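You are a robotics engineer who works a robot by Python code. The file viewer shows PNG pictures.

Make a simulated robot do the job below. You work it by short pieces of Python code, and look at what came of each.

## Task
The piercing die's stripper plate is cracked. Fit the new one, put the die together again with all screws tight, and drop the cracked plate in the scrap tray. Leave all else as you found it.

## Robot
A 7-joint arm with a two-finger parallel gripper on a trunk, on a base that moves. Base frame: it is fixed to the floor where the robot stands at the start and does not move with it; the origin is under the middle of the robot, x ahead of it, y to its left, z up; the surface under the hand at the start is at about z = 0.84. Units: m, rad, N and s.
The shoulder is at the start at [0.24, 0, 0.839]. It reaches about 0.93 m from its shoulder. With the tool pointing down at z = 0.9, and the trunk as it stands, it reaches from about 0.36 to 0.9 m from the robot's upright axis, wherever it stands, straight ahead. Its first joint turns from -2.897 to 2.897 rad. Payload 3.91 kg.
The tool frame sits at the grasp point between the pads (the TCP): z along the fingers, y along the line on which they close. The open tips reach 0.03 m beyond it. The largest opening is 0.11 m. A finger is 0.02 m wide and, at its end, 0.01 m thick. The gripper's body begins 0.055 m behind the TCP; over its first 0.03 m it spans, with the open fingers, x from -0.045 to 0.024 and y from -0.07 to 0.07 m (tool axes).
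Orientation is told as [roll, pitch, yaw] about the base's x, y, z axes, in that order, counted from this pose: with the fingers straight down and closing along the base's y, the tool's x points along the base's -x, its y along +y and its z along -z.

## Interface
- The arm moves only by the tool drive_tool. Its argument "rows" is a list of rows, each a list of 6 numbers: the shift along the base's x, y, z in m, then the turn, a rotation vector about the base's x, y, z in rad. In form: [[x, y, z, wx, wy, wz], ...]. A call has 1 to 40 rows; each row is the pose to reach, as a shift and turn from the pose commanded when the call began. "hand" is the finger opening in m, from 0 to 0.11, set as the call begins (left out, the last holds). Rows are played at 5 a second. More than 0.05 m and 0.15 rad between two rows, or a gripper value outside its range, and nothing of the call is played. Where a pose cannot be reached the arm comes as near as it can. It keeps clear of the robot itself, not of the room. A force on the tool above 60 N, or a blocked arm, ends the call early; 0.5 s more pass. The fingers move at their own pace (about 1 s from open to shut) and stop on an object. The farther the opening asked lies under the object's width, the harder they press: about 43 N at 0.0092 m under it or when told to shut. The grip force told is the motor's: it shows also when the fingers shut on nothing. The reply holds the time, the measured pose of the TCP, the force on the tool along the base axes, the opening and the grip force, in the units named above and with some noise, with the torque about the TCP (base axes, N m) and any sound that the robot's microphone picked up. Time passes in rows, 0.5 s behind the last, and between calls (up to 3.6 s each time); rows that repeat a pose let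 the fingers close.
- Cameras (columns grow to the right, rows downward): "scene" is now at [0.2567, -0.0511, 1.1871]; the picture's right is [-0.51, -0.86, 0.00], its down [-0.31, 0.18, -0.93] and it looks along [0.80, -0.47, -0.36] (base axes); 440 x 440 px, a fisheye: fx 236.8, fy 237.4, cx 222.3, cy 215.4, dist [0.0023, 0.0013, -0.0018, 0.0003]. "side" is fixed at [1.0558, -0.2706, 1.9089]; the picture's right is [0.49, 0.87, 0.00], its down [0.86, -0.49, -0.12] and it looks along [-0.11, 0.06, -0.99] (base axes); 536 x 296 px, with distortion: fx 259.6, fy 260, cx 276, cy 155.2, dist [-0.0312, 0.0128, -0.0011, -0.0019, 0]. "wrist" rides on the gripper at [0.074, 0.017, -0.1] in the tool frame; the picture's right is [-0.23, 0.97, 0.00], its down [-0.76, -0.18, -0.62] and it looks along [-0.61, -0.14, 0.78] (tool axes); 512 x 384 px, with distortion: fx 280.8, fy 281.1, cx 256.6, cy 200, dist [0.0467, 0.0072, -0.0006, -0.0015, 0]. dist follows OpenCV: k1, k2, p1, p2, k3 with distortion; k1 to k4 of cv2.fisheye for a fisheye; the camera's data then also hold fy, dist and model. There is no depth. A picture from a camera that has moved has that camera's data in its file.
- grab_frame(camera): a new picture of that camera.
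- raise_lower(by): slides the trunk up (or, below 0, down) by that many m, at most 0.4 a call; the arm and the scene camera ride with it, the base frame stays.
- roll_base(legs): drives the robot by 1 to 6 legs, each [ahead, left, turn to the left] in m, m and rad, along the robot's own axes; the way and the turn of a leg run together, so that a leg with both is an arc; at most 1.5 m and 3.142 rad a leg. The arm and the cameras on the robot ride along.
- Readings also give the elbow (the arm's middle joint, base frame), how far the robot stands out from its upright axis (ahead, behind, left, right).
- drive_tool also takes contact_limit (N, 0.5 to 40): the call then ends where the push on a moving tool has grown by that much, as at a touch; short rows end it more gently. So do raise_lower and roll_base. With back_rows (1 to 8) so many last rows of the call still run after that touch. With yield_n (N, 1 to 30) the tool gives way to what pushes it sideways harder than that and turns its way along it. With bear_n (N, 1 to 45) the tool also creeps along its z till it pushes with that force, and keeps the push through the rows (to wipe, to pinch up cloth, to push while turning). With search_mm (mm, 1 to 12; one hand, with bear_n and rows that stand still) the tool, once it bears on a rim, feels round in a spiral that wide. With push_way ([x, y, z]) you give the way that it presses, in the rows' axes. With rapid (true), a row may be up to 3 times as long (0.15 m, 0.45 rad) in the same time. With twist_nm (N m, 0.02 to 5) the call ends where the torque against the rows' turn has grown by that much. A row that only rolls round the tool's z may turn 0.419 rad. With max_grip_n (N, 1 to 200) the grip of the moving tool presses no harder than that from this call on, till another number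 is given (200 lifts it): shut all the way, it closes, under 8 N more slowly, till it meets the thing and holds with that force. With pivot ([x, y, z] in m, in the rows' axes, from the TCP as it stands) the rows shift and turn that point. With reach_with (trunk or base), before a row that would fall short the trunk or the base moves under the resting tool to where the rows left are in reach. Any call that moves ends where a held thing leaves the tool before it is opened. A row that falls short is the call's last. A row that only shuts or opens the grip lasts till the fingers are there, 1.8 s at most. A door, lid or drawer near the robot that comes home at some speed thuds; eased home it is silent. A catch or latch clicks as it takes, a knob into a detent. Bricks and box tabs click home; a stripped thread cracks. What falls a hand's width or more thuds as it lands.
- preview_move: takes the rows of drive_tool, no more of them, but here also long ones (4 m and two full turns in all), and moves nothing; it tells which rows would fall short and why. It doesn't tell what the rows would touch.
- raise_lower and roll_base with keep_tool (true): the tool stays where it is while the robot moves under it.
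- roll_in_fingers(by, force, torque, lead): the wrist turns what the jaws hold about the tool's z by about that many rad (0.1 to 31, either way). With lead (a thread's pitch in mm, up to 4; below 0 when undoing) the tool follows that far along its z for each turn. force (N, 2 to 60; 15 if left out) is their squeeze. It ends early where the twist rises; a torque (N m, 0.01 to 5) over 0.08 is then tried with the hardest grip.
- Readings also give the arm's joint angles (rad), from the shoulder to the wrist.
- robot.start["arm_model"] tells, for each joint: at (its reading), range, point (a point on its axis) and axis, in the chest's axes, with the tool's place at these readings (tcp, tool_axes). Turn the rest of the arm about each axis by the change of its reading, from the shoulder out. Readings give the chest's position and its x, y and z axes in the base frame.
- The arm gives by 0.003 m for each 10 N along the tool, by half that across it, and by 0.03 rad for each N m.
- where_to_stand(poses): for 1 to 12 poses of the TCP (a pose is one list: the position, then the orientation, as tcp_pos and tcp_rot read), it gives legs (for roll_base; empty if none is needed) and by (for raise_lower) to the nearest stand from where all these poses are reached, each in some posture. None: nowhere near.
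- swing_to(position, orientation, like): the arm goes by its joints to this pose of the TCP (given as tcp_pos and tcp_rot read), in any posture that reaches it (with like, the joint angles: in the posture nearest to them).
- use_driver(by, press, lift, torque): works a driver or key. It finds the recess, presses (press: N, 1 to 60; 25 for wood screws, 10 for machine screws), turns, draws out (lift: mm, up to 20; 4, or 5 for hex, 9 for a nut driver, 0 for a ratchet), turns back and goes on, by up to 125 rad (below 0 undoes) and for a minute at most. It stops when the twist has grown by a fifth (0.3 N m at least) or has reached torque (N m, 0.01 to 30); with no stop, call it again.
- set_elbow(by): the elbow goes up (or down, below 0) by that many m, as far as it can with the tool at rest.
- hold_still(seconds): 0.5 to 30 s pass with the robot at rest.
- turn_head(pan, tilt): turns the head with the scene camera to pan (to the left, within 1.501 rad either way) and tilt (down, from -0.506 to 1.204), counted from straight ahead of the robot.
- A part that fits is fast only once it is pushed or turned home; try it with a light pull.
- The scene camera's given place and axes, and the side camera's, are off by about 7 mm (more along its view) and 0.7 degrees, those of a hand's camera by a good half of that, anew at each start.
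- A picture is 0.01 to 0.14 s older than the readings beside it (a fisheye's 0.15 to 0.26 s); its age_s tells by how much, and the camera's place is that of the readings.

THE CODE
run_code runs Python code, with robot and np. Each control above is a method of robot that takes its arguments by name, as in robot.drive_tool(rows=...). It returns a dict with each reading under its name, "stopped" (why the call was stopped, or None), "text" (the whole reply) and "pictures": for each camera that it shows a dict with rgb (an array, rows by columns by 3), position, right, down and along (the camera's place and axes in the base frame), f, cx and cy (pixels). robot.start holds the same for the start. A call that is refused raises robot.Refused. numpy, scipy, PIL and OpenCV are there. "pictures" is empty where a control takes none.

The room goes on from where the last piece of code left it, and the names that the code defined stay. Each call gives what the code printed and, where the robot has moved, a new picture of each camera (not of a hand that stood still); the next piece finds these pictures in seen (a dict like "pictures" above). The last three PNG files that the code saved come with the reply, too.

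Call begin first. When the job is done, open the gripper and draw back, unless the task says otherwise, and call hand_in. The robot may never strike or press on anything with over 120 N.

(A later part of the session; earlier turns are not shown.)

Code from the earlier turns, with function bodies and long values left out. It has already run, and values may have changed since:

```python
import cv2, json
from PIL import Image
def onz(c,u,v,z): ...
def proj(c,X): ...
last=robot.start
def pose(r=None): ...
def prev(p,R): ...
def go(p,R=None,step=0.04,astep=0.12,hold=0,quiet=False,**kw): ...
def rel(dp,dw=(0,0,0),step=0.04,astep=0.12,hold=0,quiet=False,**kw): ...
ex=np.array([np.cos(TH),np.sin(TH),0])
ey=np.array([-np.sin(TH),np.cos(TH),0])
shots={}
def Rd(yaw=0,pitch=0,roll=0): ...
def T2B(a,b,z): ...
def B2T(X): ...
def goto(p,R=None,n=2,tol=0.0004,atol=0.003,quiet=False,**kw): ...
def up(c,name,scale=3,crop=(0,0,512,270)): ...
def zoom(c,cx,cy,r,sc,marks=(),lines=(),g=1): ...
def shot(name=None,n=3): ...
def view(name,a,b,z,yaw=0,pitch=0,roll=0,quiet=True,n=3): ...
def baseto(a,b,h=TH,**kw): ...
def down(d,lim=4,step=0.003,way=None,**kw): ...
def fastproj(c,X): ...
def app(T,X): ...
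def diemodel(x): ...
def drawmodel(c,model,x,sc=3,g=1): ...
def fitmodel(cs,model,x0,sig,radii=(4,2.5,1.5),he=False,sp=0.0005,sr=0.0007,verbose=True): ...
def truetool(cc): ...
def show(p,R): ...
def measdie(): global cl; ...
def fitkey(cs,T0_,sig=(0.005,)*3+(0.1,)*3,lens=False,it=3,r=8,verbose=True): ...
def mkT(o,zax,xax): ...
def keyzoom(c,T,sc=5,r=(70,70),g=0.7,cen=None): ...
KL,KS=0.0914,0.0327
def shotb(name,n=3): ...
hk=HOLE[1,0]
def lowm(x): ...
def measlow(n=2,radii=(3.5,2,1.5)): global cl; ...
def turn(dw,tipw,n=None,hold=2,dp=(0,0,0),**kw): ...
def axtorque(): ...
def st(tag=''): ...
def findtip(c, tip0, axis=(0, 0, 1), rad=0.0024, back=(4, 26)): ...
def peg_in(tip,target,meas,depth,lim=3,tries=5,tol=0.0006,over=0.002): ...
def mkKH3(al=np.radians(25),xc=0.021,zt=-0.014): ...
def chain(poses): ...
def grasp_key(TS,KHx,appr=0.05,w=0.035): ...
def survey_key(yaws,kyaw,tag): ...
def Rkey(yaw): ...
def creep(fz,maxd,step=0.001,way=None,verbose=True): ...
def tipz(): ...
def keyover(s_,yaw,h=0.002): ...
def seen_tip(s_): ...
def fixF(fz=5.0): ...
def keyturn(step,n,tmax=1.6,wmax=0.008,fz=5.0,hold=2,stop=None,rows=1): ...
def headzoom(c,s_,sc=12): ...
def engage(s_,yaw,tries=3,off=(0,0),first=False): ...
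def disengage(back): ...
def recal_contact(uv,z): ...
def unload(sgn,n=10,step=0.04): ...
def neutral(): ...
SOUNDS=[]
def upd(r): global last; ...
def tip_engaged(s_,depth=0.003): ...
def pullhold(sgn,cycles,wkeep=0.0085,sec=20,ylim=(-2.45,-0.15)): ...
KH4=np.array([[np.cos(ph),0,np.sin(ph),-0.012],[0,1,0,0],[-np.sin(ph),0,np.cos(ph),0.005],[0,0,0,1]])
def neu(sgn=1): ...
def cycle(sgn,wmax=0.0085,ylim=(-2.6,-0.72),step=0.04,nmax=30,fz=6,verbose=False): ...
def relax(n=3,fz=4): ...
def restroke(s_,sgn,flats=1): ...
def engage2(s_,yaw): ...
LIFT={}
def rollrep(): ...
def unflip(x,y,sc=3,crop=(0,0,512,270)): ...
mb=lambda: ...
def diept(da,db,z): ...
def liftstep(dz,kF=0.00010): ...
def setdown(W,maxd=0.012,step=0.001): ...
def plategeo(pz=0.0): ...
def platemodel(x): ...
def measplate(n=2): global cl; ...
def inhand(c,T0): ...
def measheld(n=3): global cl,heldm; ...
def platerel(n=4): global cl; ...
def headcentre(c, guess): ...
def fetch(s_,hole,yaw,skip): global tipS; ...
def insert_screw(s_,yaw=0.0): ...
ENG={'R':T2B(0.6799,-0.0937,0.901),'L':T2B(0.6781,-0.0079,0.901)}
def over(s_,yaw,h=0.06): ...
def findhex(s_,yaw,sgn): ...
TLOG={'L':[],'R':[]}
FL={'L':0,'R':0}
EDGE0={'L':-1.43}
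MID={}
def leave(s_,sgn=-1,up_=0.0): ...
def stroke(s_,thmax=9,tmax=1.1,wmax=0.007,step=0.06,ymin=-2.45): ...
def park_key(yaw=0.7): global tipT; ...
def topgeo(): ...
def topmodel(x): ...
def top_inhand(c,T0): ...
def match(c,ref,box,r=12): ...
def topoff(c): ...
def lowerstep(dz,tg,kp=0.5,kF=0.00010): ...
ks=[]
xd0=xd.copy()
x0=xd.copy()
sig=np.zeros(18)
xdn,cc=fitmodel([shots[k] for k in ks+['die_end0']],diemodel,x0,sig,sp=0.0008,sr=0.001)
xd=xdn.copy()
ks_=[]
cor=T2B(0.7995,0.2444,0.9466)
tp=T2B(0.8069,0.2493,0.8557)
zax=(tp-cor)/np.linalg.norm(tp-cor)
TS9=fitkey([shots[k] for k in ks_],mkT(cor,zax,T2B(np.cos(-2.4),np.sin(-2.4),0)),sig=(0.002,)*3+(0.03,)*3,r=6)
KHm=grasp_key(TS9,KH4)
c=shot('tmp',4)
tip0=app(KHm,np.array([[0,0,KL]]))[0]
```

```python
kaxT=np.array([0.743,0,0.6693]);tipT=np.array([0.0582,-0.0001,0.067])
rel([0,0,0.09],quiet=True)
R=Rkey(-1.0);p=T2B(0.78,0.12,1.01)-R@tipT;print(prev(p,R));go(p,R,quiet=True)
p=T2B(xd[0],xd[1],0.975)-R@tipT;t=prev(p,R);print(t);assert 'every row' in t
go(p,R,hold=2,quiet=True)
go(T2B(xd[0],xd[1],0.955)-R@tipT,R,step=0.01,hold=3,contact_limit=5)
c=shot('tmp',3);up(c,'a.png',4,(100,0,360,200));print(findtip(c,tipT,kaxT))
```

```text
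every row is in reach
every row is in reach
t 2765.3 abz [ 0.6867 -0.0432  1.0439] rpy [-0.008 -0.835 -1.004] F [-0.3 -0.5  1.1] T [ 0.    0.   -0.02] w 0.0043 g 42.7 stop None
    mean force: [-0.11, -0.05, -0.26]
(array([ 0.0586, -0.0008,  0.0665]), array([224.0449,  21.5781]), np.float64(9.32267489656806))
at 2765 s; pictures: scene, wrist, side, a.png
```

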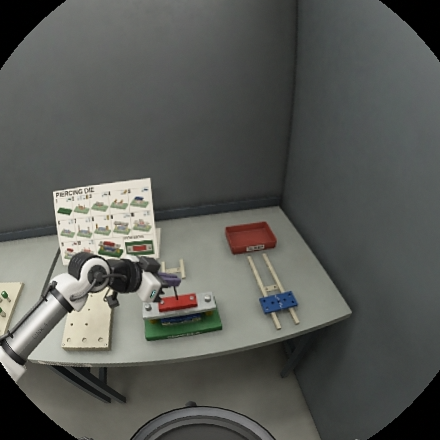

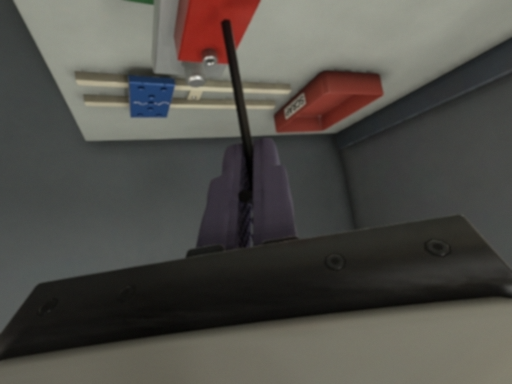

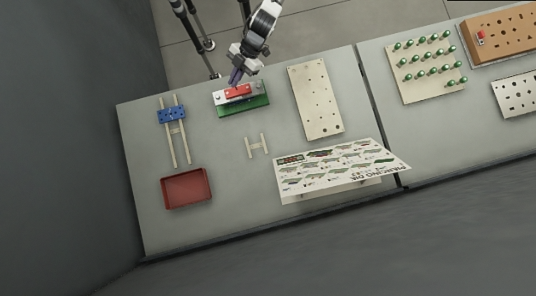

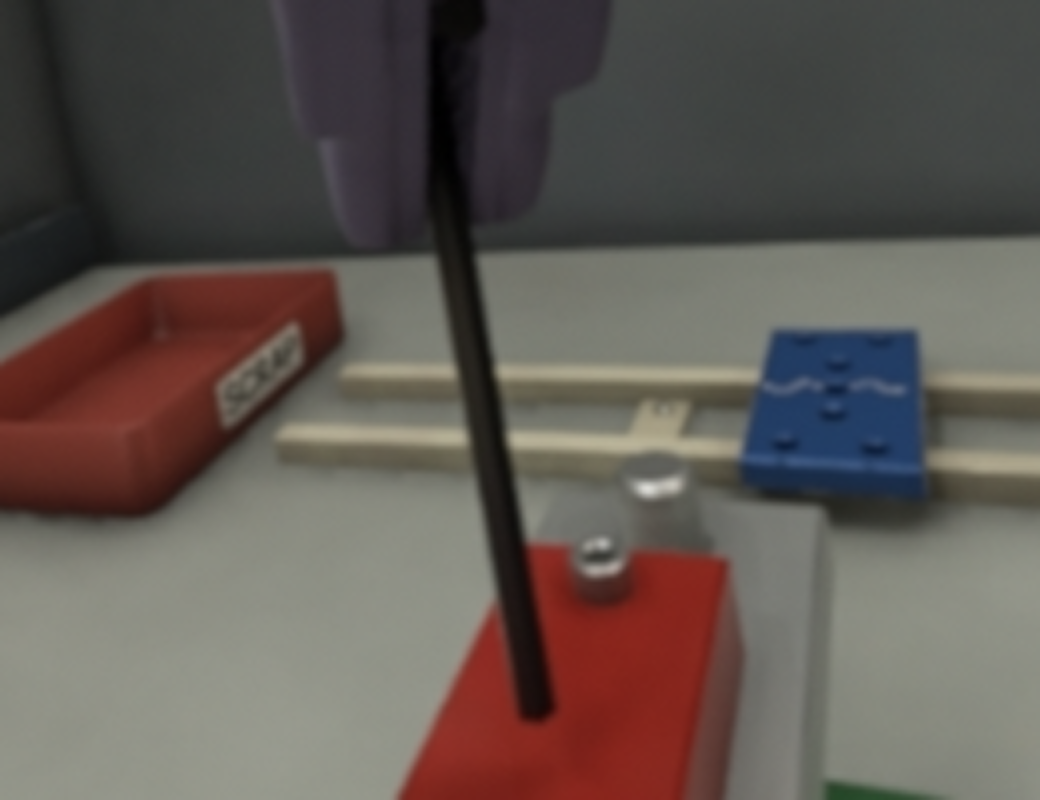

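```python
down(0.014,3.5,0.001);st();print('tipz',tipz())
upd(robot.hold_still(seconds=0.6));st();print('tipz',tipz())
zt=tipz()
rel([0,0,0.012],step=0.006,hold=3,quiet=True)
measdie();print(np.round(B2T(truetool(cl)[0]-pose()[0])*1000,1))
Image.fromarray(drawmodel(cl,diemodel,xd,3)).save('a.png')
```

```text
t 2768.1 abz [ 0.6867 -0.0434  1.0347] rpy [-0.006 -0.835 -1.004] F [-0.1 -0.2  1.4] T [ 0.03 -0.01 -0.03] w 0.0043 g 42.8 stop stopped in row 11: the force on the tool changed by as much as was asked; the commanded pose now lies on the row's line, as far along as the tool got
 abz [ 0.6867 -0.0434  1.0347] rpy [-0.006 -0.835 -1.004] F [-0.1 -0.2  1.4] T [ 0.03 -0.01 -0.03] Tz -0.03 w 0.0043 g 42.8 stopped in row 11: the force on the tool changed by as much as was asked; the commanded pose now lies on the row's line, as far along as the tool got
tipz 0.9465888504213001
 abz [ 0.6867 -0.0434  1.0347] rpy [-0.006 -0.835 -1.004] F [ 0.  -0.3  0.3] T [-0.01  0.01 -0.02] Tz -0.02 w 0.0043 g 43.1 
tipz 0.9465888504213001
[-1.   1.4  1.1]
at 2770 s; pictures: scene, wrist, side, a.png
```

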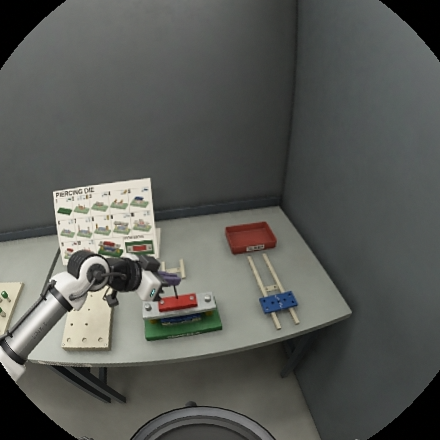

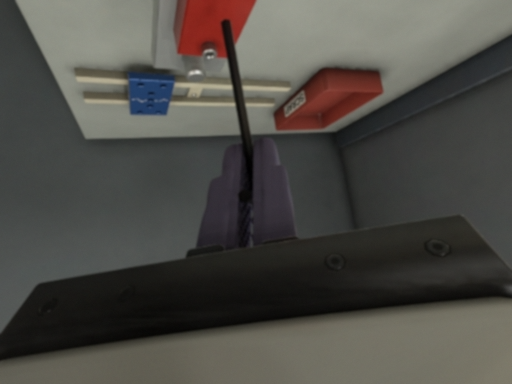

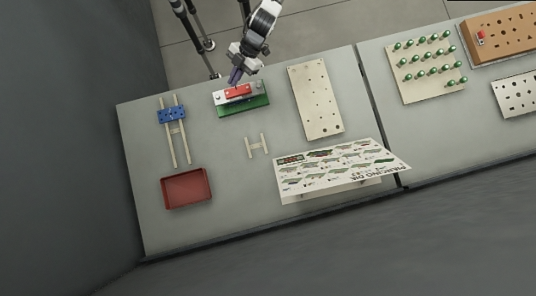

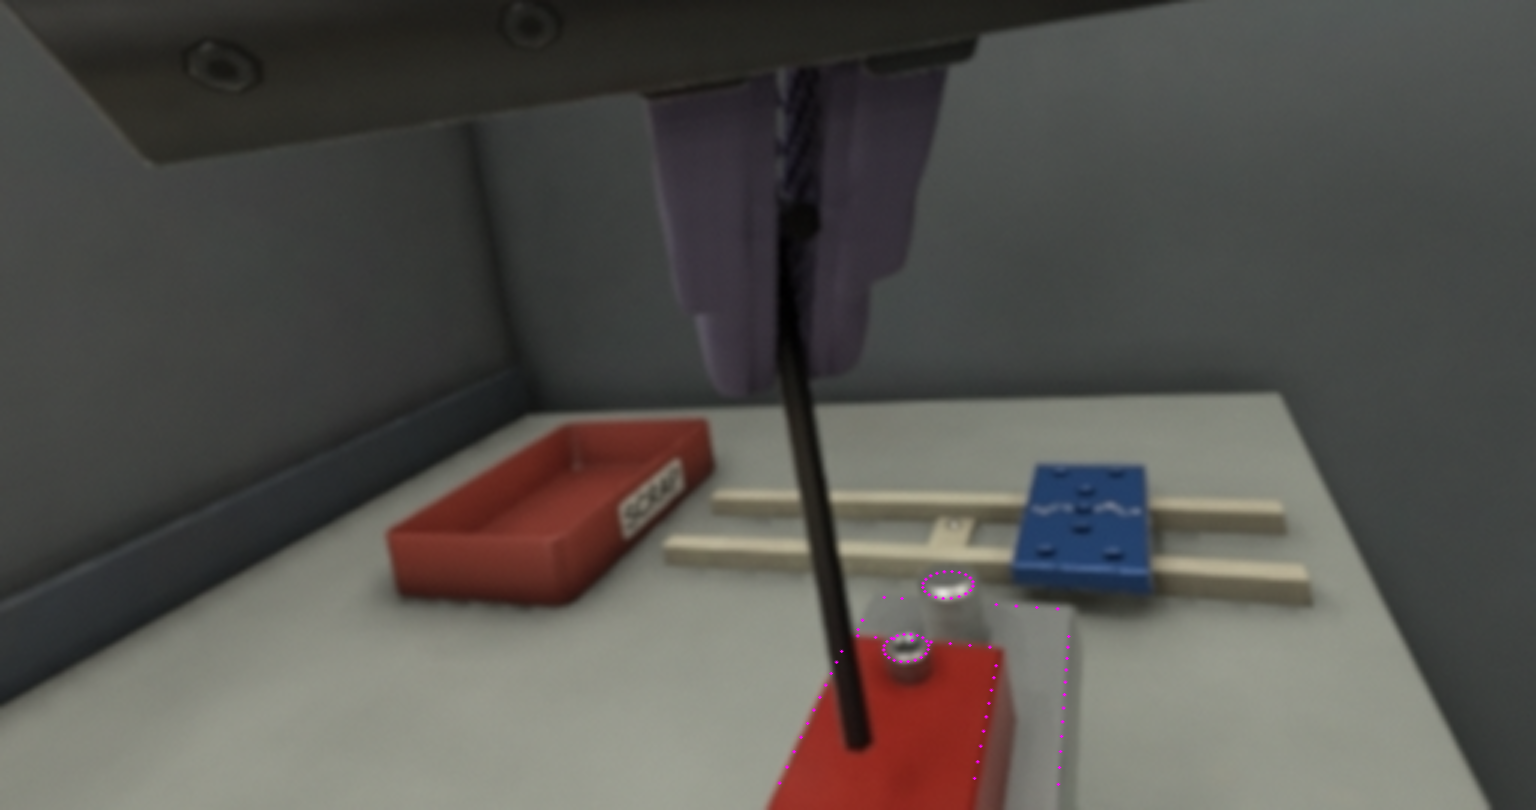

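```python
tipT=np.array([0.0585,-0.0006,0.0666])
def cappt(s,z=0.9525):
    y=xd[2];db=s*xd[9];return T2B(xd[0]-db*np.sin(y),xd[1]+db*np.cos(y),z)
R=Rkey(-1.0)
go(cappt(-1,0.965)-R@tipT,R,step=0.02,hold=1,quiet=True)
goto(cappt(-1,0.9565)-R@tipT,R,step=0.004,contact_limit=5,quiet=True);st()
def capzoom(s,name='a.png'):
    c=shot('tmp',4);p,R=pose();tp=p+R@tipT
    m=proj(c,[tp,[tp[0],tp[1],0.9525],cappt(s)])
    print('tip z %.4f'%tp[2],np.round(m,1).tolist())
    im=zoom(c,m[1][0],m[1][1],(30,22),14,marks=m[:2],g=0.7)[::-1,::-1]
    Image.fromarray(im.copy()).save(name);return c,m
c,m=capzoom(-1)
```

```text
abz [ 0.6863 -0.0792  1.0448] rpy [ 0.    -0.84  -1.004] F [-0.1  0.3 -0.2] T [ 0.05  0.   -0.01] Tz -0.01 w 0.0043 g 42.9 
tip z 0.9568 [[224.3, 20.3], [222.8, 12.0], [225.1, 16.5]]
at 2773 s; pictures: scene, wrist, side, a.png
```

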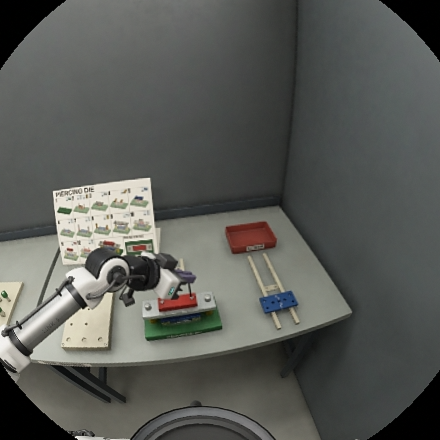

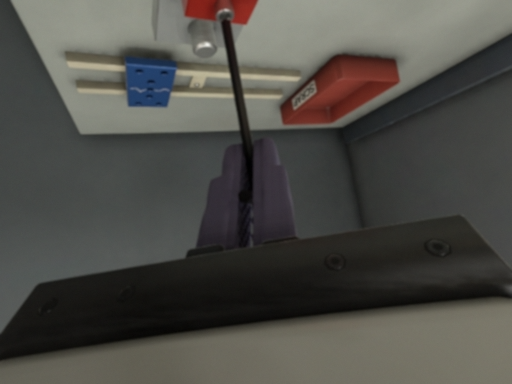

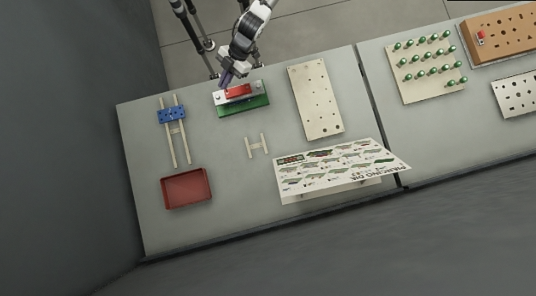

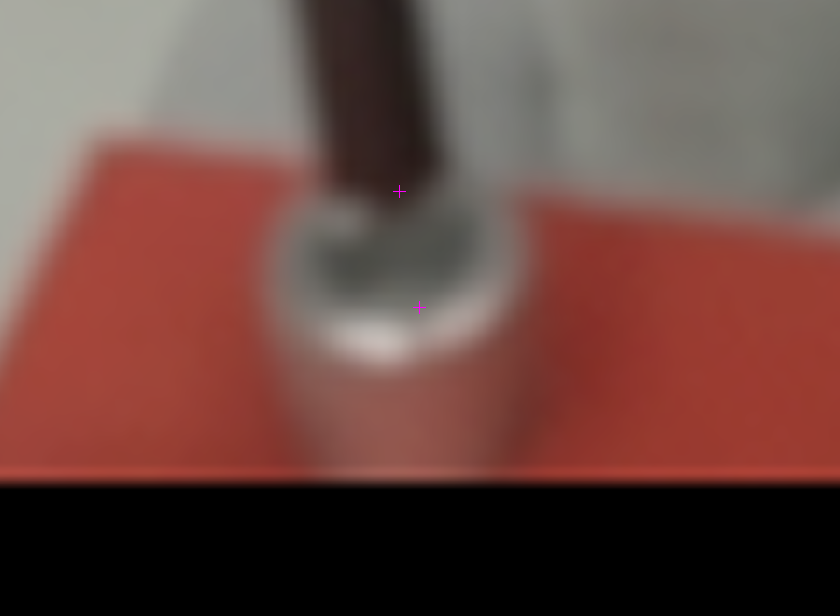

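```python
hp=onz(c,223.5,14.6,0.9525);p,R=pose();print(B2T(hp),B2T(p+R@tipT),B2T(cappt(-1)))
```

```text
[ 0.6923 -0.09    0.9525] [ 0.6914 -0.0884  0.9568] [ 0.6935 -0.0911  0.9525]
at 2773 s; pictures: none, as the robot has not moved
```

```python
ENG['cR']=hp.copy();LIFT['cR']=0.0485
ok=engage2('cR',-1.0);print(ok)
c,m=capzoom(-1)
```

```text
['the tool went since the first touch: [-0.0005, -0.0023, -0.0038]']
searched abz [ 0.686  -0.0833  1.0372] rpy [ 0.029 -0.848 -1.035] F [-0.1  1.1  6.6] T [ 0.18 -0.26  0.03] Tz 0.02 w 0.0043 g 43.3 
   tipz 0.9493
True
tip z 0.9493 [[224.7, 21.5], [226.0, 27.7], [227.7, 26.2]]
at 2794 s; pictures: scene, wrist, side, a.png
```

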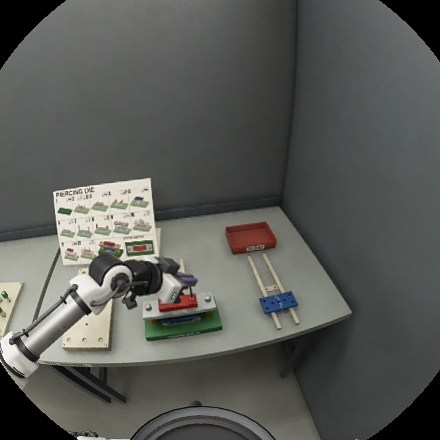

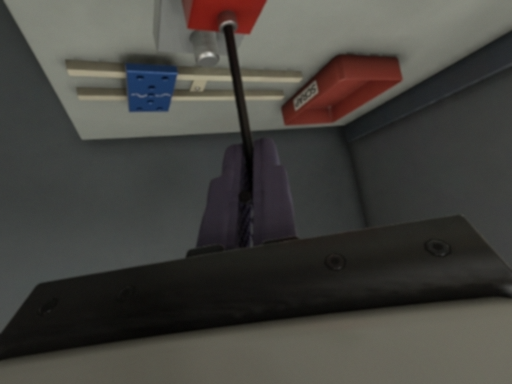

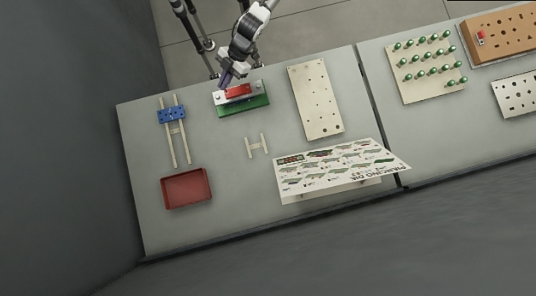

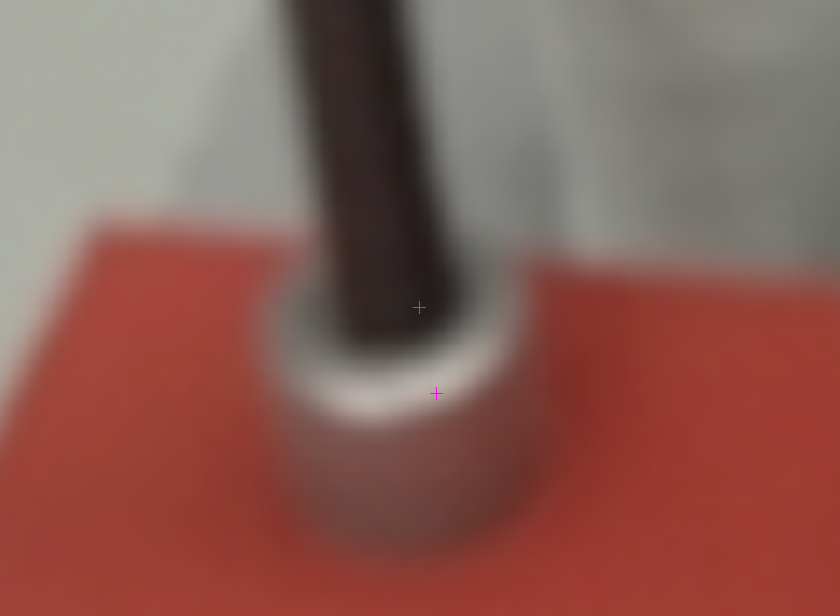

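```python
def probe(tmax=0.55,step=0.04,n=16):
    out=[]
    for i in range(n):
        turn([0,0,-step],pose()[1]@tipT,n=1,hold=2,dp=fixF(6))
        out.append((show(*pose())[5],neu(-1),axtorque(),last['width']*1000,tipz()*1000))
        print(np.round(out[-1],3),np.round(B2T(last['mean force']),1))
        if last['stopped']: print(last['stopped']);break
        if axtorque()>tmax or last['width']>0.0062: break
    return out
oR=probe();print(SOUNDS[-3:])
```

```text
[ -1.06   -1.059   0.015   4.4   949.328] [2.9 2.7 8. ]
[ -1.103  -1.102   0.018   4.4   950.007] [2.2 3.1 8. ]
[ -1.142  -1.141   0.013   4.4   950.029] [2.  2.8 7.7]
[ -1.177  -1.174   0.057   4.3   949.763] [1.1 2.2 6.7]
[ -1.214  -1.209   0.105   4.3   948.588] [0.7 4.  7.9]
[ -1.257  -1.254   0.055   4.3   948.633] [1.2 3.  6.3]
[ -1.296  -1.292   0.087   4.3   949.265] [1.4 2.  8.7]
[ -1.334  -1.329   0.114   4.3   949.363] [1.5 2.9 5.3]
[ -1.37   -1.364   0.117   4.3   949.738] [0.9 1.5 5.3]
[ -1.41   -1.405   0.093   4.3   949.741] [1.5 0.4 5.5]
[ -1.455  -1.45    0.105   4.3   949.776] [1.1 1.  5.8]
[ -1.495  -1.489   0.125   4.3   948.652] [1.1 1.7 6. ]
[ -1.535  -1.529   0.127   4.3   948.644] [1.1 0.9 6.4]
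[ -1.572  -1.565   0.15    4.3   950.441] [1.7 1.3 6. ]
[ -1.614  -1.607   0.144   4.3   950.431] [1.4 1.  6. ]
[ -1.651  -1.642   0.198   4.3   949.261] [1.2 1.1 3.9]
[]
at 2805 s; pictures: scene, wrist, side
```

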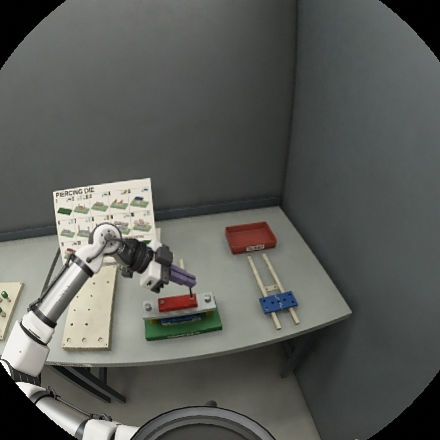

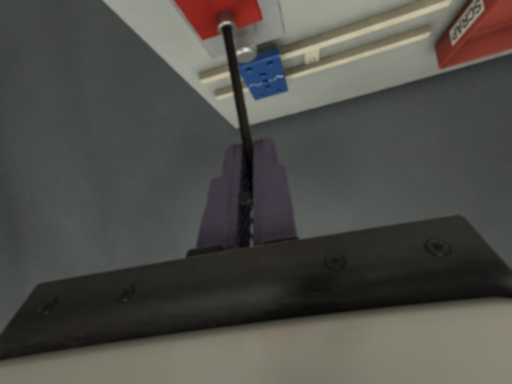

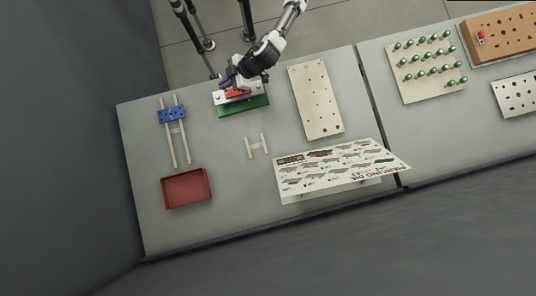

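```python
for s_ in TLOG:
    print(s_);print(np.round(np.array(TLOG[s_]),2).tolist())
print(EDGE0,FL,MID,ENG,LIFT)
c,m=capzoom(-1)
```

```text
L
[[0.12, 0.15, 4.3], [0.18, 0.12, 4.3], [0.24, 0.2, 4.3], [0.29, 0.18, 4.3], [0.36, 0.18, 4.3], [0.41, 0.2, 4.3], [0.47, 0.25, 4.3], [0.53, 0.24, 4.3], [0.59, 0.25, 4.3], [0.66, 0.25, 4.3], [0.71, 0.26, 4.3], [0.77, 0.25, 4.3], [0.83, 0.28, 4.3], [0.88, 0.3, 4.5], [0.95, 0.31, 4.5], [0.88, 0.04, 4.2], [0.93, 0.08, 4.2], [0.98, 0.3, 4.2], [1.03, 0.27, 4.6], [1.09, 0.33, 4.6], [1.15, 0.32, 4.6], [1.2, 0.38, 4.6], [1.27, 0.37, 4.6], [1.33, 0.34, 4.6], [1.38, 0.42, 4.6], [1.45, 0.38, 4.6], [1.5, 0.43, 4.6], [1.56, 0.4, 4.6], [1.62, 0.35, 4.6], [1.68, 0.46, 4.6], [1.75, 0.38, 4.6], [1.8, 0.44, 4.6], [1.85, 0.51, 4.6], [1.92, 0.5, 4.6], [1.97, 0.51, 4.6], [2.04, 0.48, 4.6], [1.95, -0.01, 4.0], [1.99, 0.39, 4.4], [2.04, 0.48, 4.4], [2.1, 0.47, 4.4], [2.15, 0.74, 4.5], [2.19, 0.92, 4.5], [2.26, 0.85, 4.5], [2.33, 0.75, 4.5], [2.39, 0.63, 4.5], [2.46, 0.61, 4.5], [2.51, 0.59, 4.5], [2.57, 0.59, 4.4], [2.64, 0.61, 4.4], [2.65, 1.04, 4.7], [2.71, 1.13, 4.7], [2.65, 0.04, 4.4], [2.69, 0.03, 4.4], [2.72, 0.14, 4.4], [2.73, 0.39, 4.3], [2.76, 0.62, 4.3], [2.78, 0.86, 4.4], [2.82, 0.94, 4.4], [2.86, 0.89, 4.4], [2.86, 1.31, 4.9], [2.94, 0.73, 4.7], [2.98, 0.75, 4.7], [3.01, 0.99, 4.7], [3.0, 1.36, 5.4]]
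R
[[0.06, 0.22, 4.1], [0.12, 0.22, 4.1], [0.18, 0.26, 4.1], [0.24, 0.27, 4.1], [0.3, 0.27, 4.5], [0.35, 0.26, 4.5], [0.42, 0.29, 4.5], [0.47, 0.31, 4.5], [0.53, 0.31, 4.5], [0.59, 0.34, 4.5], [0.64, 0.47, 4.5], [0.57, -0.01, 4.3], [0.62, 0.16, 4.4], [0.67, 0.24, 4.4], [0.71, 0.61, 4.4], [0.77, 0.52, 4.5], [0.84, 0.42, 4.5], [0.91, 0.38, 4.4], [0.96, 0.45, 4.4], [1.0, 0.77, 4.5], [1.08, 0.44, 4.4], [1.14, 0.44, 4.4], [1.21, 0.45, 4.4], [1.26, 0.42, 4.4], [1.32, 0.49, 4.4], [1.38, 0.45, 4.4], [1.44, 0.51, 4.4], [1.5, 0.44, 4.4], [1.56, 0.47, 4.4], [1.61, 0.51, 4.4], [1.68, 0.47, 4.4], [1.6, 0.02, 4.3], [1.65, 0.08, 4.3], [1.66, 0.48, 4.4], [1.72, 0.48, 4.4], [1.76, 0.57, 4.4], [1.81, 0.57, 4.4], [1.86, 0.52, 4.4], [1.89, 0.82, 4.5], [1.94, 0.82, 4.5], [1.99, 0.86, 4.5], [2.04, 0.88, 4.5], [2.07, 1.15, 4.6], [2.09, 1.23, 5.1], [2.16, 1.05, 5.0], [2.25, 0.64, 4.5], [2.29, 0.83, 4.5], [2.31, 1.14, 4.6], [2.37, 1.1, 4.8], [2.41, 1.1, 4.8], [2.46, 1.06, 4.8], [2.51, 1.01, 5.0], [2.53, 1.4, 5.2], [2.53, 1.5, 6.5]]
{'L': -1.43, 'R': -1.77} {'L': 3, 'R': 2} {'L': np.float64(-1.1653226041801414), 'R': np.float64(-2.099233512955954)} {'R': array([ 0.6353, -0.261 ,  0.9001]), 'L': array([ 0.6551, -0.1741,  0.8989]), 'cR': array([ 0.6481, -0.2594,  0.9525])} {'cR': 0.0485}
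tip z 0.9493 [[224.9, 21.9], [226.1, 28.2], [229.6, 26.1]]
at 2805 s; pictures: a.png
```

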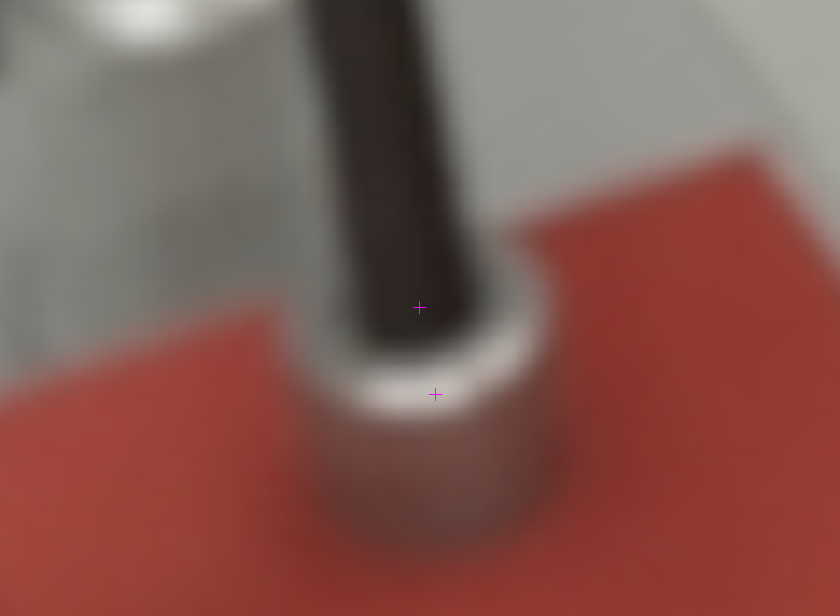

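```python
p,R=pose();tp=p+R@tipT
for y in (-2.0,-2.45,-0.36,0.2):
    R_=Rkey(y);print(y,prev(tp-R_@tipT,R_))
EDGE0['cR']=-0.85;FL['cR']=0;TLOG['cR']=[]   # snug at about yaw -0.85
stroke('cR',thmax=3.3,tmax=0.9,wmax=0.0062,ymin=-2.4);print(SOUNDS[-3:])
```

```text
-2.0 every row is in reach
-2.45 every row is in reach
-0.36 would fall short: row 10, 11 (row 10: joint 4 at its end (1 is at the shoulder); short by 0.002 m and 0.087 rad; the last pose is in reach with the trunk moved by -0.1 m; with reach_with the robot looks for a place from which the rows are in reach)
0.2 would fall short: row 10, 11, 12, 13, 14, 15, 16 (row 10: joint 4 at its end (1 is at the shoulder); short by 0.002 m and 0.052 rad; the last pose is in reach with the trunk moved by -0.1 m; with reach_with the robot looks for a place from which the rows are in reach)
[[0.85 0.91 0.97 1.04 1.09 1.15 1.21 1.26 1.33 1.39 1.44 1.5 ]
 [0.18 0.14 0.16 0.19 0.2  0.25 0.23 0.22 0.25 0.25 0.3  0.33]
 [4.3  4.3  4.3  4.3  4.3  4.3  4.3  4.3  4.3  4.3  4.4  4.4 ]]
end of stroke abz [ 0.7001 -0.0831  1.0365] rpy [ 0.013 -0.846 -2.361] F [1.4 0.2 6.5] T [0.06 0.01 0.34] Tz 0.33 w 0.0044 g 43.1 
[]
at 2814 s; pictures: scene, wrist, side
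```

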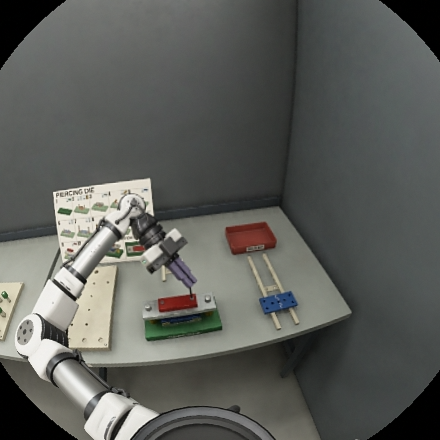

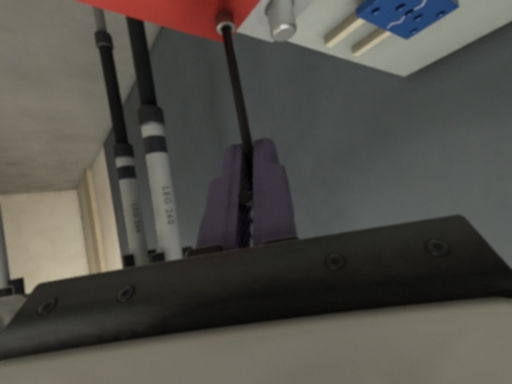

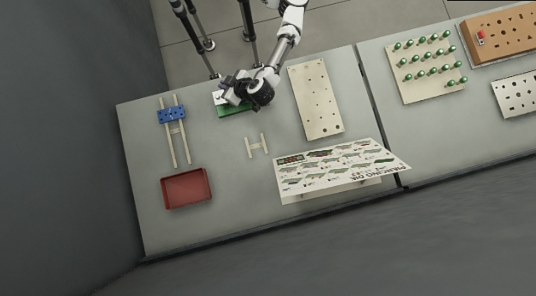

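```python
leave('cR',-1)
ok=engage2('cR',MID['cR']+np.pi/3);print(ok)
if ok:
    FL['cR']+=1
    stroke('cR',thmax=3.3,tmax=0.95,wmax=0.0062,ymin=-2.4);print(SOUNDS[-3:])
c,m=capzoom(-1)
```

```text
mid abz [ 0.6978 -0.0826  1.0378] rpy [ 0.009 -0.841 -2.229] F [1.4 0.9 4. ] T [ 0.07 -0.06  0.02] Tz 0.01 w 0.0042 g 43.0 
   socket by readings [ 0.6913 -0.091   0.9498] mid -2.221
out abz [ 0.6986 -0.0835  1.044 ] rpy [ 0.01  -0.847 -2.227] F [ 0.   0.  -0.3] T [0.02 0.   0.03] Tz 0.03 w 0.0042 g 42.9 
['the tool went since the first touch: [0.0003, -0.0025, -0.0037]']
searched abz [ 0.6875 -0.0822  1.0361] rpy [ 0.015 -0.833 -1.187] F [-0.5  1.   6.6] T [ 0.29 -0.2   0.07] Tz 0.07 w 0.0042 g 43.2 
   tipz 0.9480
True
[[1.43 1.49 1.53 1.59 1.65 1.7  1.77 1.82 1.88 1.94 2.   2.06 2.13 2.18 2.24 2.29 2.35 2.42 2.48 2.53]
 [0.05 0.08 0.29 0.33 0.31 0.36 0.37 0.4  0.36 0.31 0.41 0.38 0.34 0.42 0.47 0.49 0.5  0.44 0.47 0.56]
 [4.5  4.   4.3  4.3  4.3  4.3  4.3  4.3  4.3  4.3  4.3  4.3  4.3  4.3  4.3  4.3  4.3  4.3  4.3  4.3 ]]
end of stroke abz [ 0.7    -0.0844  1.0372] rpy [ 0.006 -0.838 -2.359] F [1.4 2.4 4.9] T [-0.2  -0.02  0.55] Tz 0.56 w 0.0043 g 43.1 
[]
tip z 0.9492 [[225.4, 21.0], [226.6, 27.4], [226.9, 25.9]]
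at 2856 s; pictures: scene, wrist, side, a.png
```

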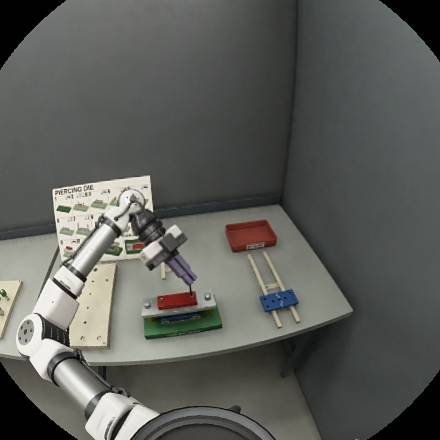

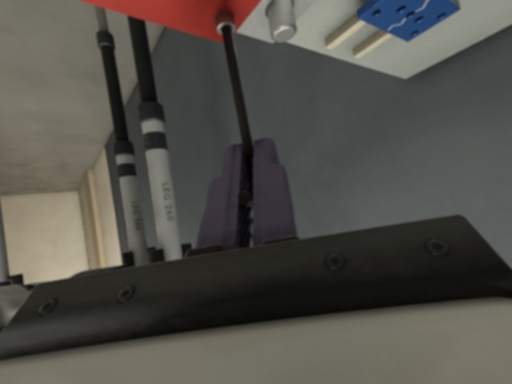

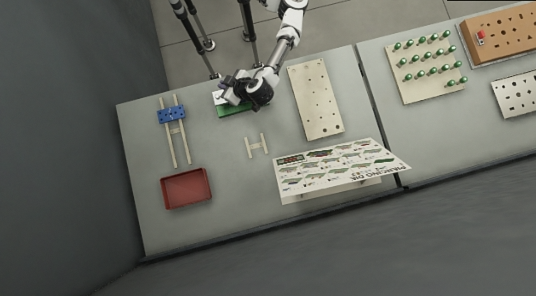

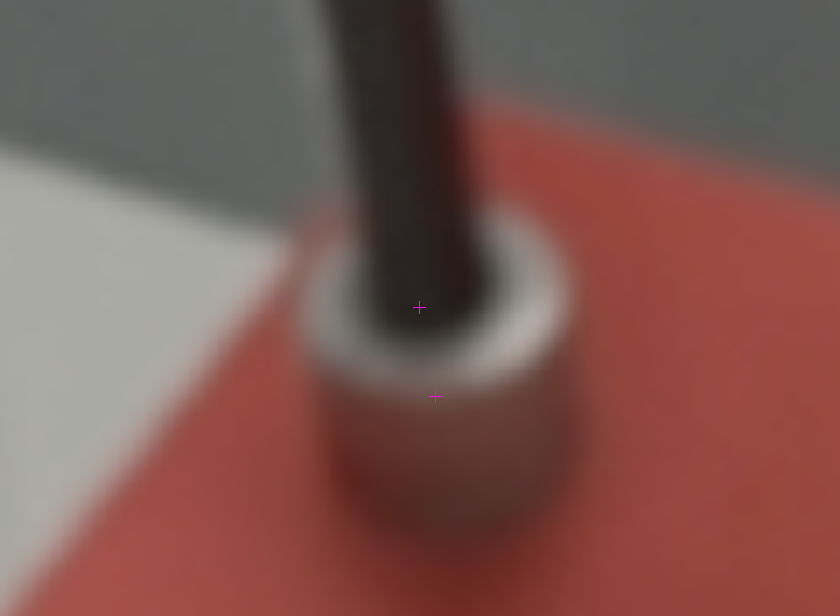

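```python
leave('cR',-1)
ok=engage2('cR',MID['cR']+np.pi/3);print(ok)
if ok:
    FL['cR']+=1
    stroke('cR',thmax=3.35,tmax=1.05,wmax=0.0062,ymin=-2.4);print(SOUNDS[-3:])
```

```text
mid abz [ 0.6989 -0.0837  1.0372] rpy [ 0.    -0.832 -2.231] F [0.8 1.5 6.1] T [ 0.06 -0.05  0.04] Tz 0.04 w 0.0047 g 42.9 
   socket by readings [ 0.6924 -0.0911  0.9491] mid -2.209
out abz [ 0.6994 -0.085   1.0436] rpy [ 0.002 -0.833 -2.231] F [-0.  -0.1 -0.4] T [ 0.01 -0.02 -0.03] Tz -0.03 w 0.0047 g 43.7 
['the tool went since the first touch: [0.0, -0.0016, 0.0]']
searched abz [ 0.6898 -0.0824  1.0367] rpy [ 0.002 -0.826 -1.176] F [-0.7  1.   6.4] T [0.31 0.18 0.01] Tz 0.01 w 0.0047 g 43.3 
   tipz 0.9485
True
[[ 2.45  2.5   2.54  2.6   2.66  2.72  2.77  2.82  2.89  2.95  3.    3.06  3.13  3.18  3.24  3.31  3.36]
 [-0.03  0.21  0.43  0.52  0.52  0.6   0.62  0.57  0.62  0.64  0.74  0.69  0.74  0.73  0.67  0.67  0.83]
 [ 4.7   4.7   4.5   4.5   4.5   4.5   4.5   4.6   4.6   4.6   4.6   4.6   4.6   4.6   4.6   4.6   4.6 ]]
end of stroke abz [ 0.6995 -0.083   1.037 ] rpy [ 0.005 -0.843 -2.157] F [-1.3  2.7  7.6] T [-0.26  0.06  0.8 ] Tz 0.83 w 0.0046 g 42.7 
[]
at 2895 s; pictures: scene, wrist, side
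```

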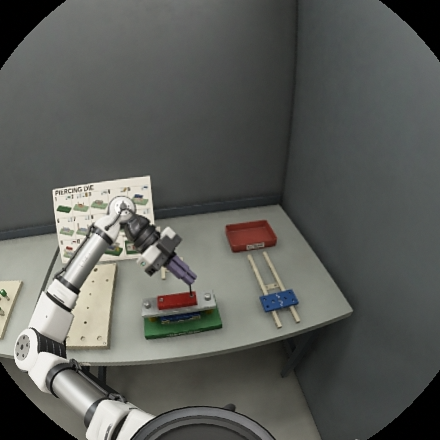

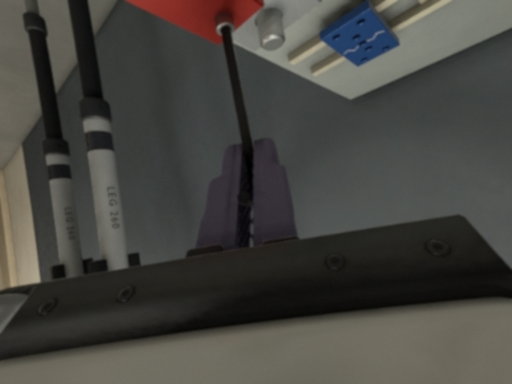

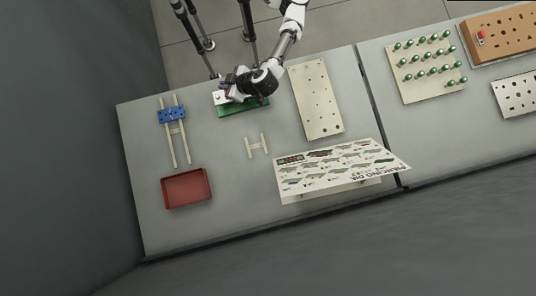

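```python
edgeR=neu(-1);tR=last['time_s'];print(edgeR,tR)
leave('cR',-1,up_=0.03)
ims=[]
for k in ['top_grip0','top_grip1','top_seated','rel1',('F',2),('D',3),('D',5)]:
    c=shots[k];print(k,np.round(show(*truetool(c)),3))
    xx=xd0 if k in ['top_grip0','top_grip1',('D',3),('D',5)] else xd
    y=xx[2];P=[T2B(xx[0]-s*xx[9]*np.sin(y),xx[1]+s*xx[9]*np.cos(y),0.9526) for s in (1,-1)]
    print(np.round(proj(c,P),1).tolist())
```

```text
-2.112959485468137 2895.0
mid abz [ 0.6982 -0.081   1.0359] rpy [ 0.002 -0.845 -2.017] F [-0.7 -0.3  5.4] T [-0.11  0.06  0.01] Tz 0.02 w 0.0043 g 42.6 
   socket by readings [ 0.693  -0.0907  0.9479] mid -1.988
out abz [ 0.6997 -0.0828  1.0428] rpy [ 0.003 -0.841 -2.018] F [ 0.4 -0.  -0.4] T [0.02 0.01 0.02] Tz 0.02 w 0.0043 g 42.9 
top_grip0 [ 0.692 -0.051  0.945 -0.001  0.004 -1.565]
[[225.4, 111.2], [269.6, 255.8]]
top_grip1 [ 0.692 -0.05   0.95   0.001  0.003 -1.565]
[[227.5, 107.4], [269.8, 249.2]]
top_seated [ 0.692 -0.05   0.945  0.001 -0.    -1.552]
[[226.6, 114.8], [270.3, 257.2]]
rel1 [ 0.692 -0.05   1.022  0.     0.007 -1.553]
[[237.5, 60.9], [266.4, 176.3]]
('F', 2) [ 0.699 -0.047  1.04   0.001 -0.001 -1.6  ]
[[227.3, 62.1], [260.9, 167.7]]
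('D', 3) [ 0.701 -0.049  1.021  0.002 -0.    -3.101]
[[199.2, 147.7], [317.0, 126.5]]
('D', 5) [ 0.69  -0.05   1.022 -0.001 -0.002 -0.004]
[[314.7, 114.7], [196.6, 141.4]]
at 2900 s; pictures: scene, wrist, side
```

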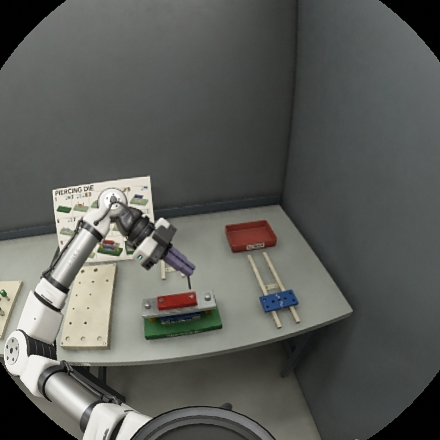

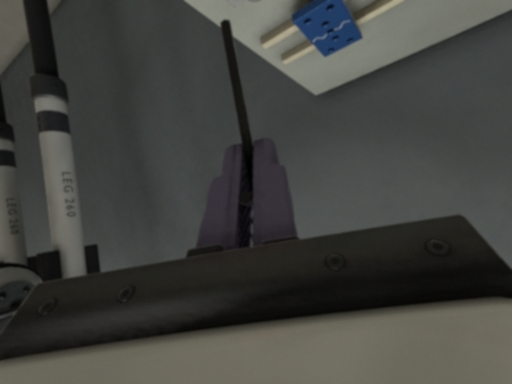

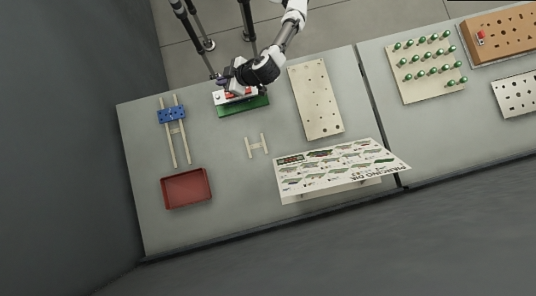

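```python
rows=[]
for j in (0,1):
    r_=[]
    for k,P in [('top_grip0',[[225.4,111.2],[269.6,255.8]]),('top_grip1',[[227.5,107.4],[269.8,249.2]]),('top_tray',None),('top_inhand2',None),('top_seated',[[226.6,114.8],[270.3,257.2]])]:
        if P is None: P=[[226,112],[270,255]]
        r_.append(zoom(shots[k],P[j][0],P[j][1],18,8))
    rows.append(np.hstack(r_))
Image.fromarray(np.vstack(rows)).save('a.png')
def headtop(c,xx,s):
    y=xx[2];P=T2B(xx[0]-s*xx[9]*np.sin(y),xx[1]+s*xx[9]*np.cos(y),0.9526)
    g=np.linspace(-0.009,0.009,288);A,B=np.meshgrid(g,g,indexing='ij')
    X=P+(-A.ravel())[:,None]*ex+(-B.ravel())[:,None]*ey
    uv=fastproj(c,X).reshape(288,288,2).astype(np.float32)
    return cv2.remap(c['rgb'],uv[...,0],uv[...,1],cv2.INTER_CUBIC)
kk=[(('D',i),xd0) for i in (3,5,6)]+[('rel1',xd),(('F',2),xd)]
Image.fromarray(np.vstack([np.hstack([headtop(shots[k],xx,s) for k,xx in kk]) for s in (1,-1)])).save('b.png')
```

```text
at 2900 s; pictures: a.png, b.png
```

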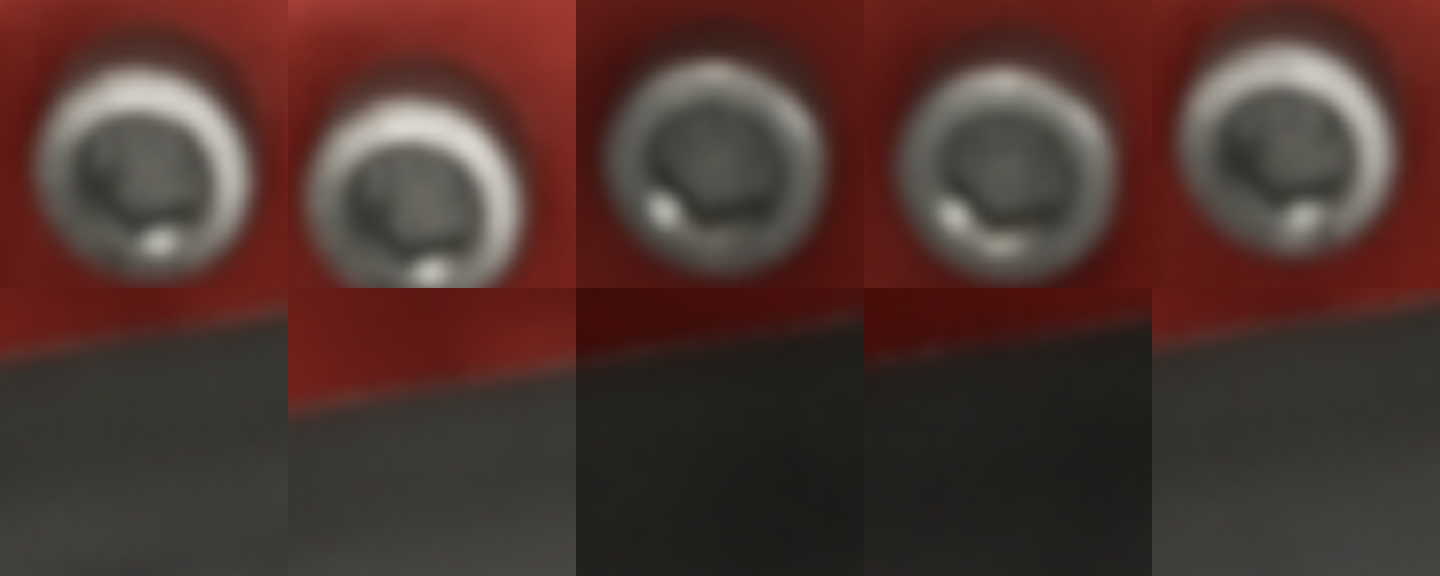

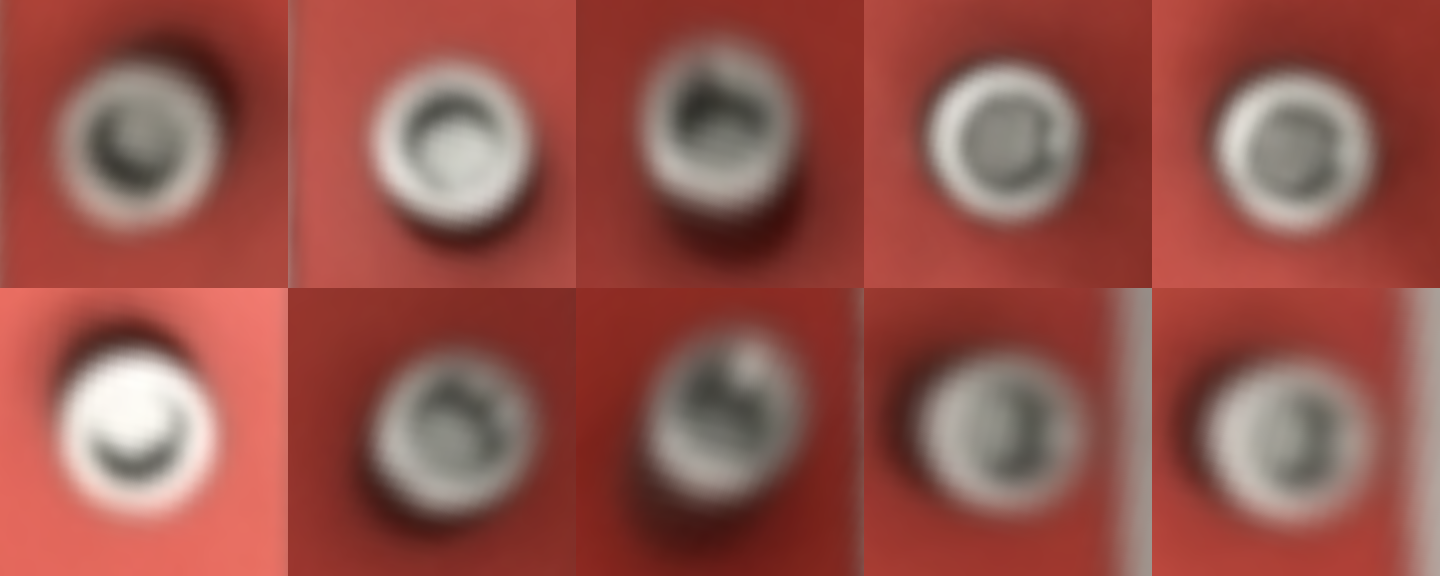

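```python
R=Rkey(-1.0)
off=ENG['cR']-cappt(-1);off[2]=0;print(B2T(off))
turn([0,0,-1.0-show(*pose())[5]],pose()[1]@tipT,n=10,hold=1)
p=cappt(1,0.975)+off-R@tipT;t=prev(p,R);print(t);assert 'every row' in t
go(p,R,step=0.02,hold=2,quiet=True)
c=shot('tmp',4);print(findtip(c,tipT,kaxT))
go(cappt(1,0.962)+off-R@tipT,R,step=0.01,hold=1,quiet=True)
goto(cappt(1,0.9555)+off-R@tipT,R,step=0.003,contact_limit=5,quiet=True);st()
c,m=capzoom(1)
```

```text
[-0.0004  0.0004  0.    ]
every row is in reach
(array([ 0.0585, -0.0006,  0.0666]), array([224.5437,  21.7387]), np.float64(9.560274349641986))
 abz [ 0.6874 -0.0027  1.0437] rpy [-0.005 -0.835 -0.993] F [0.  0.3 0. ] T [-0.01  0.03 -0.02] Tz -0.02 w 0.0043 g 43.3 
tip z 0.9556 [[224.1, 22.2], [223.1, 16.2], [223.5, 15.2]]
at 2907 s; pictures: scene, wrist, side, a.png
```

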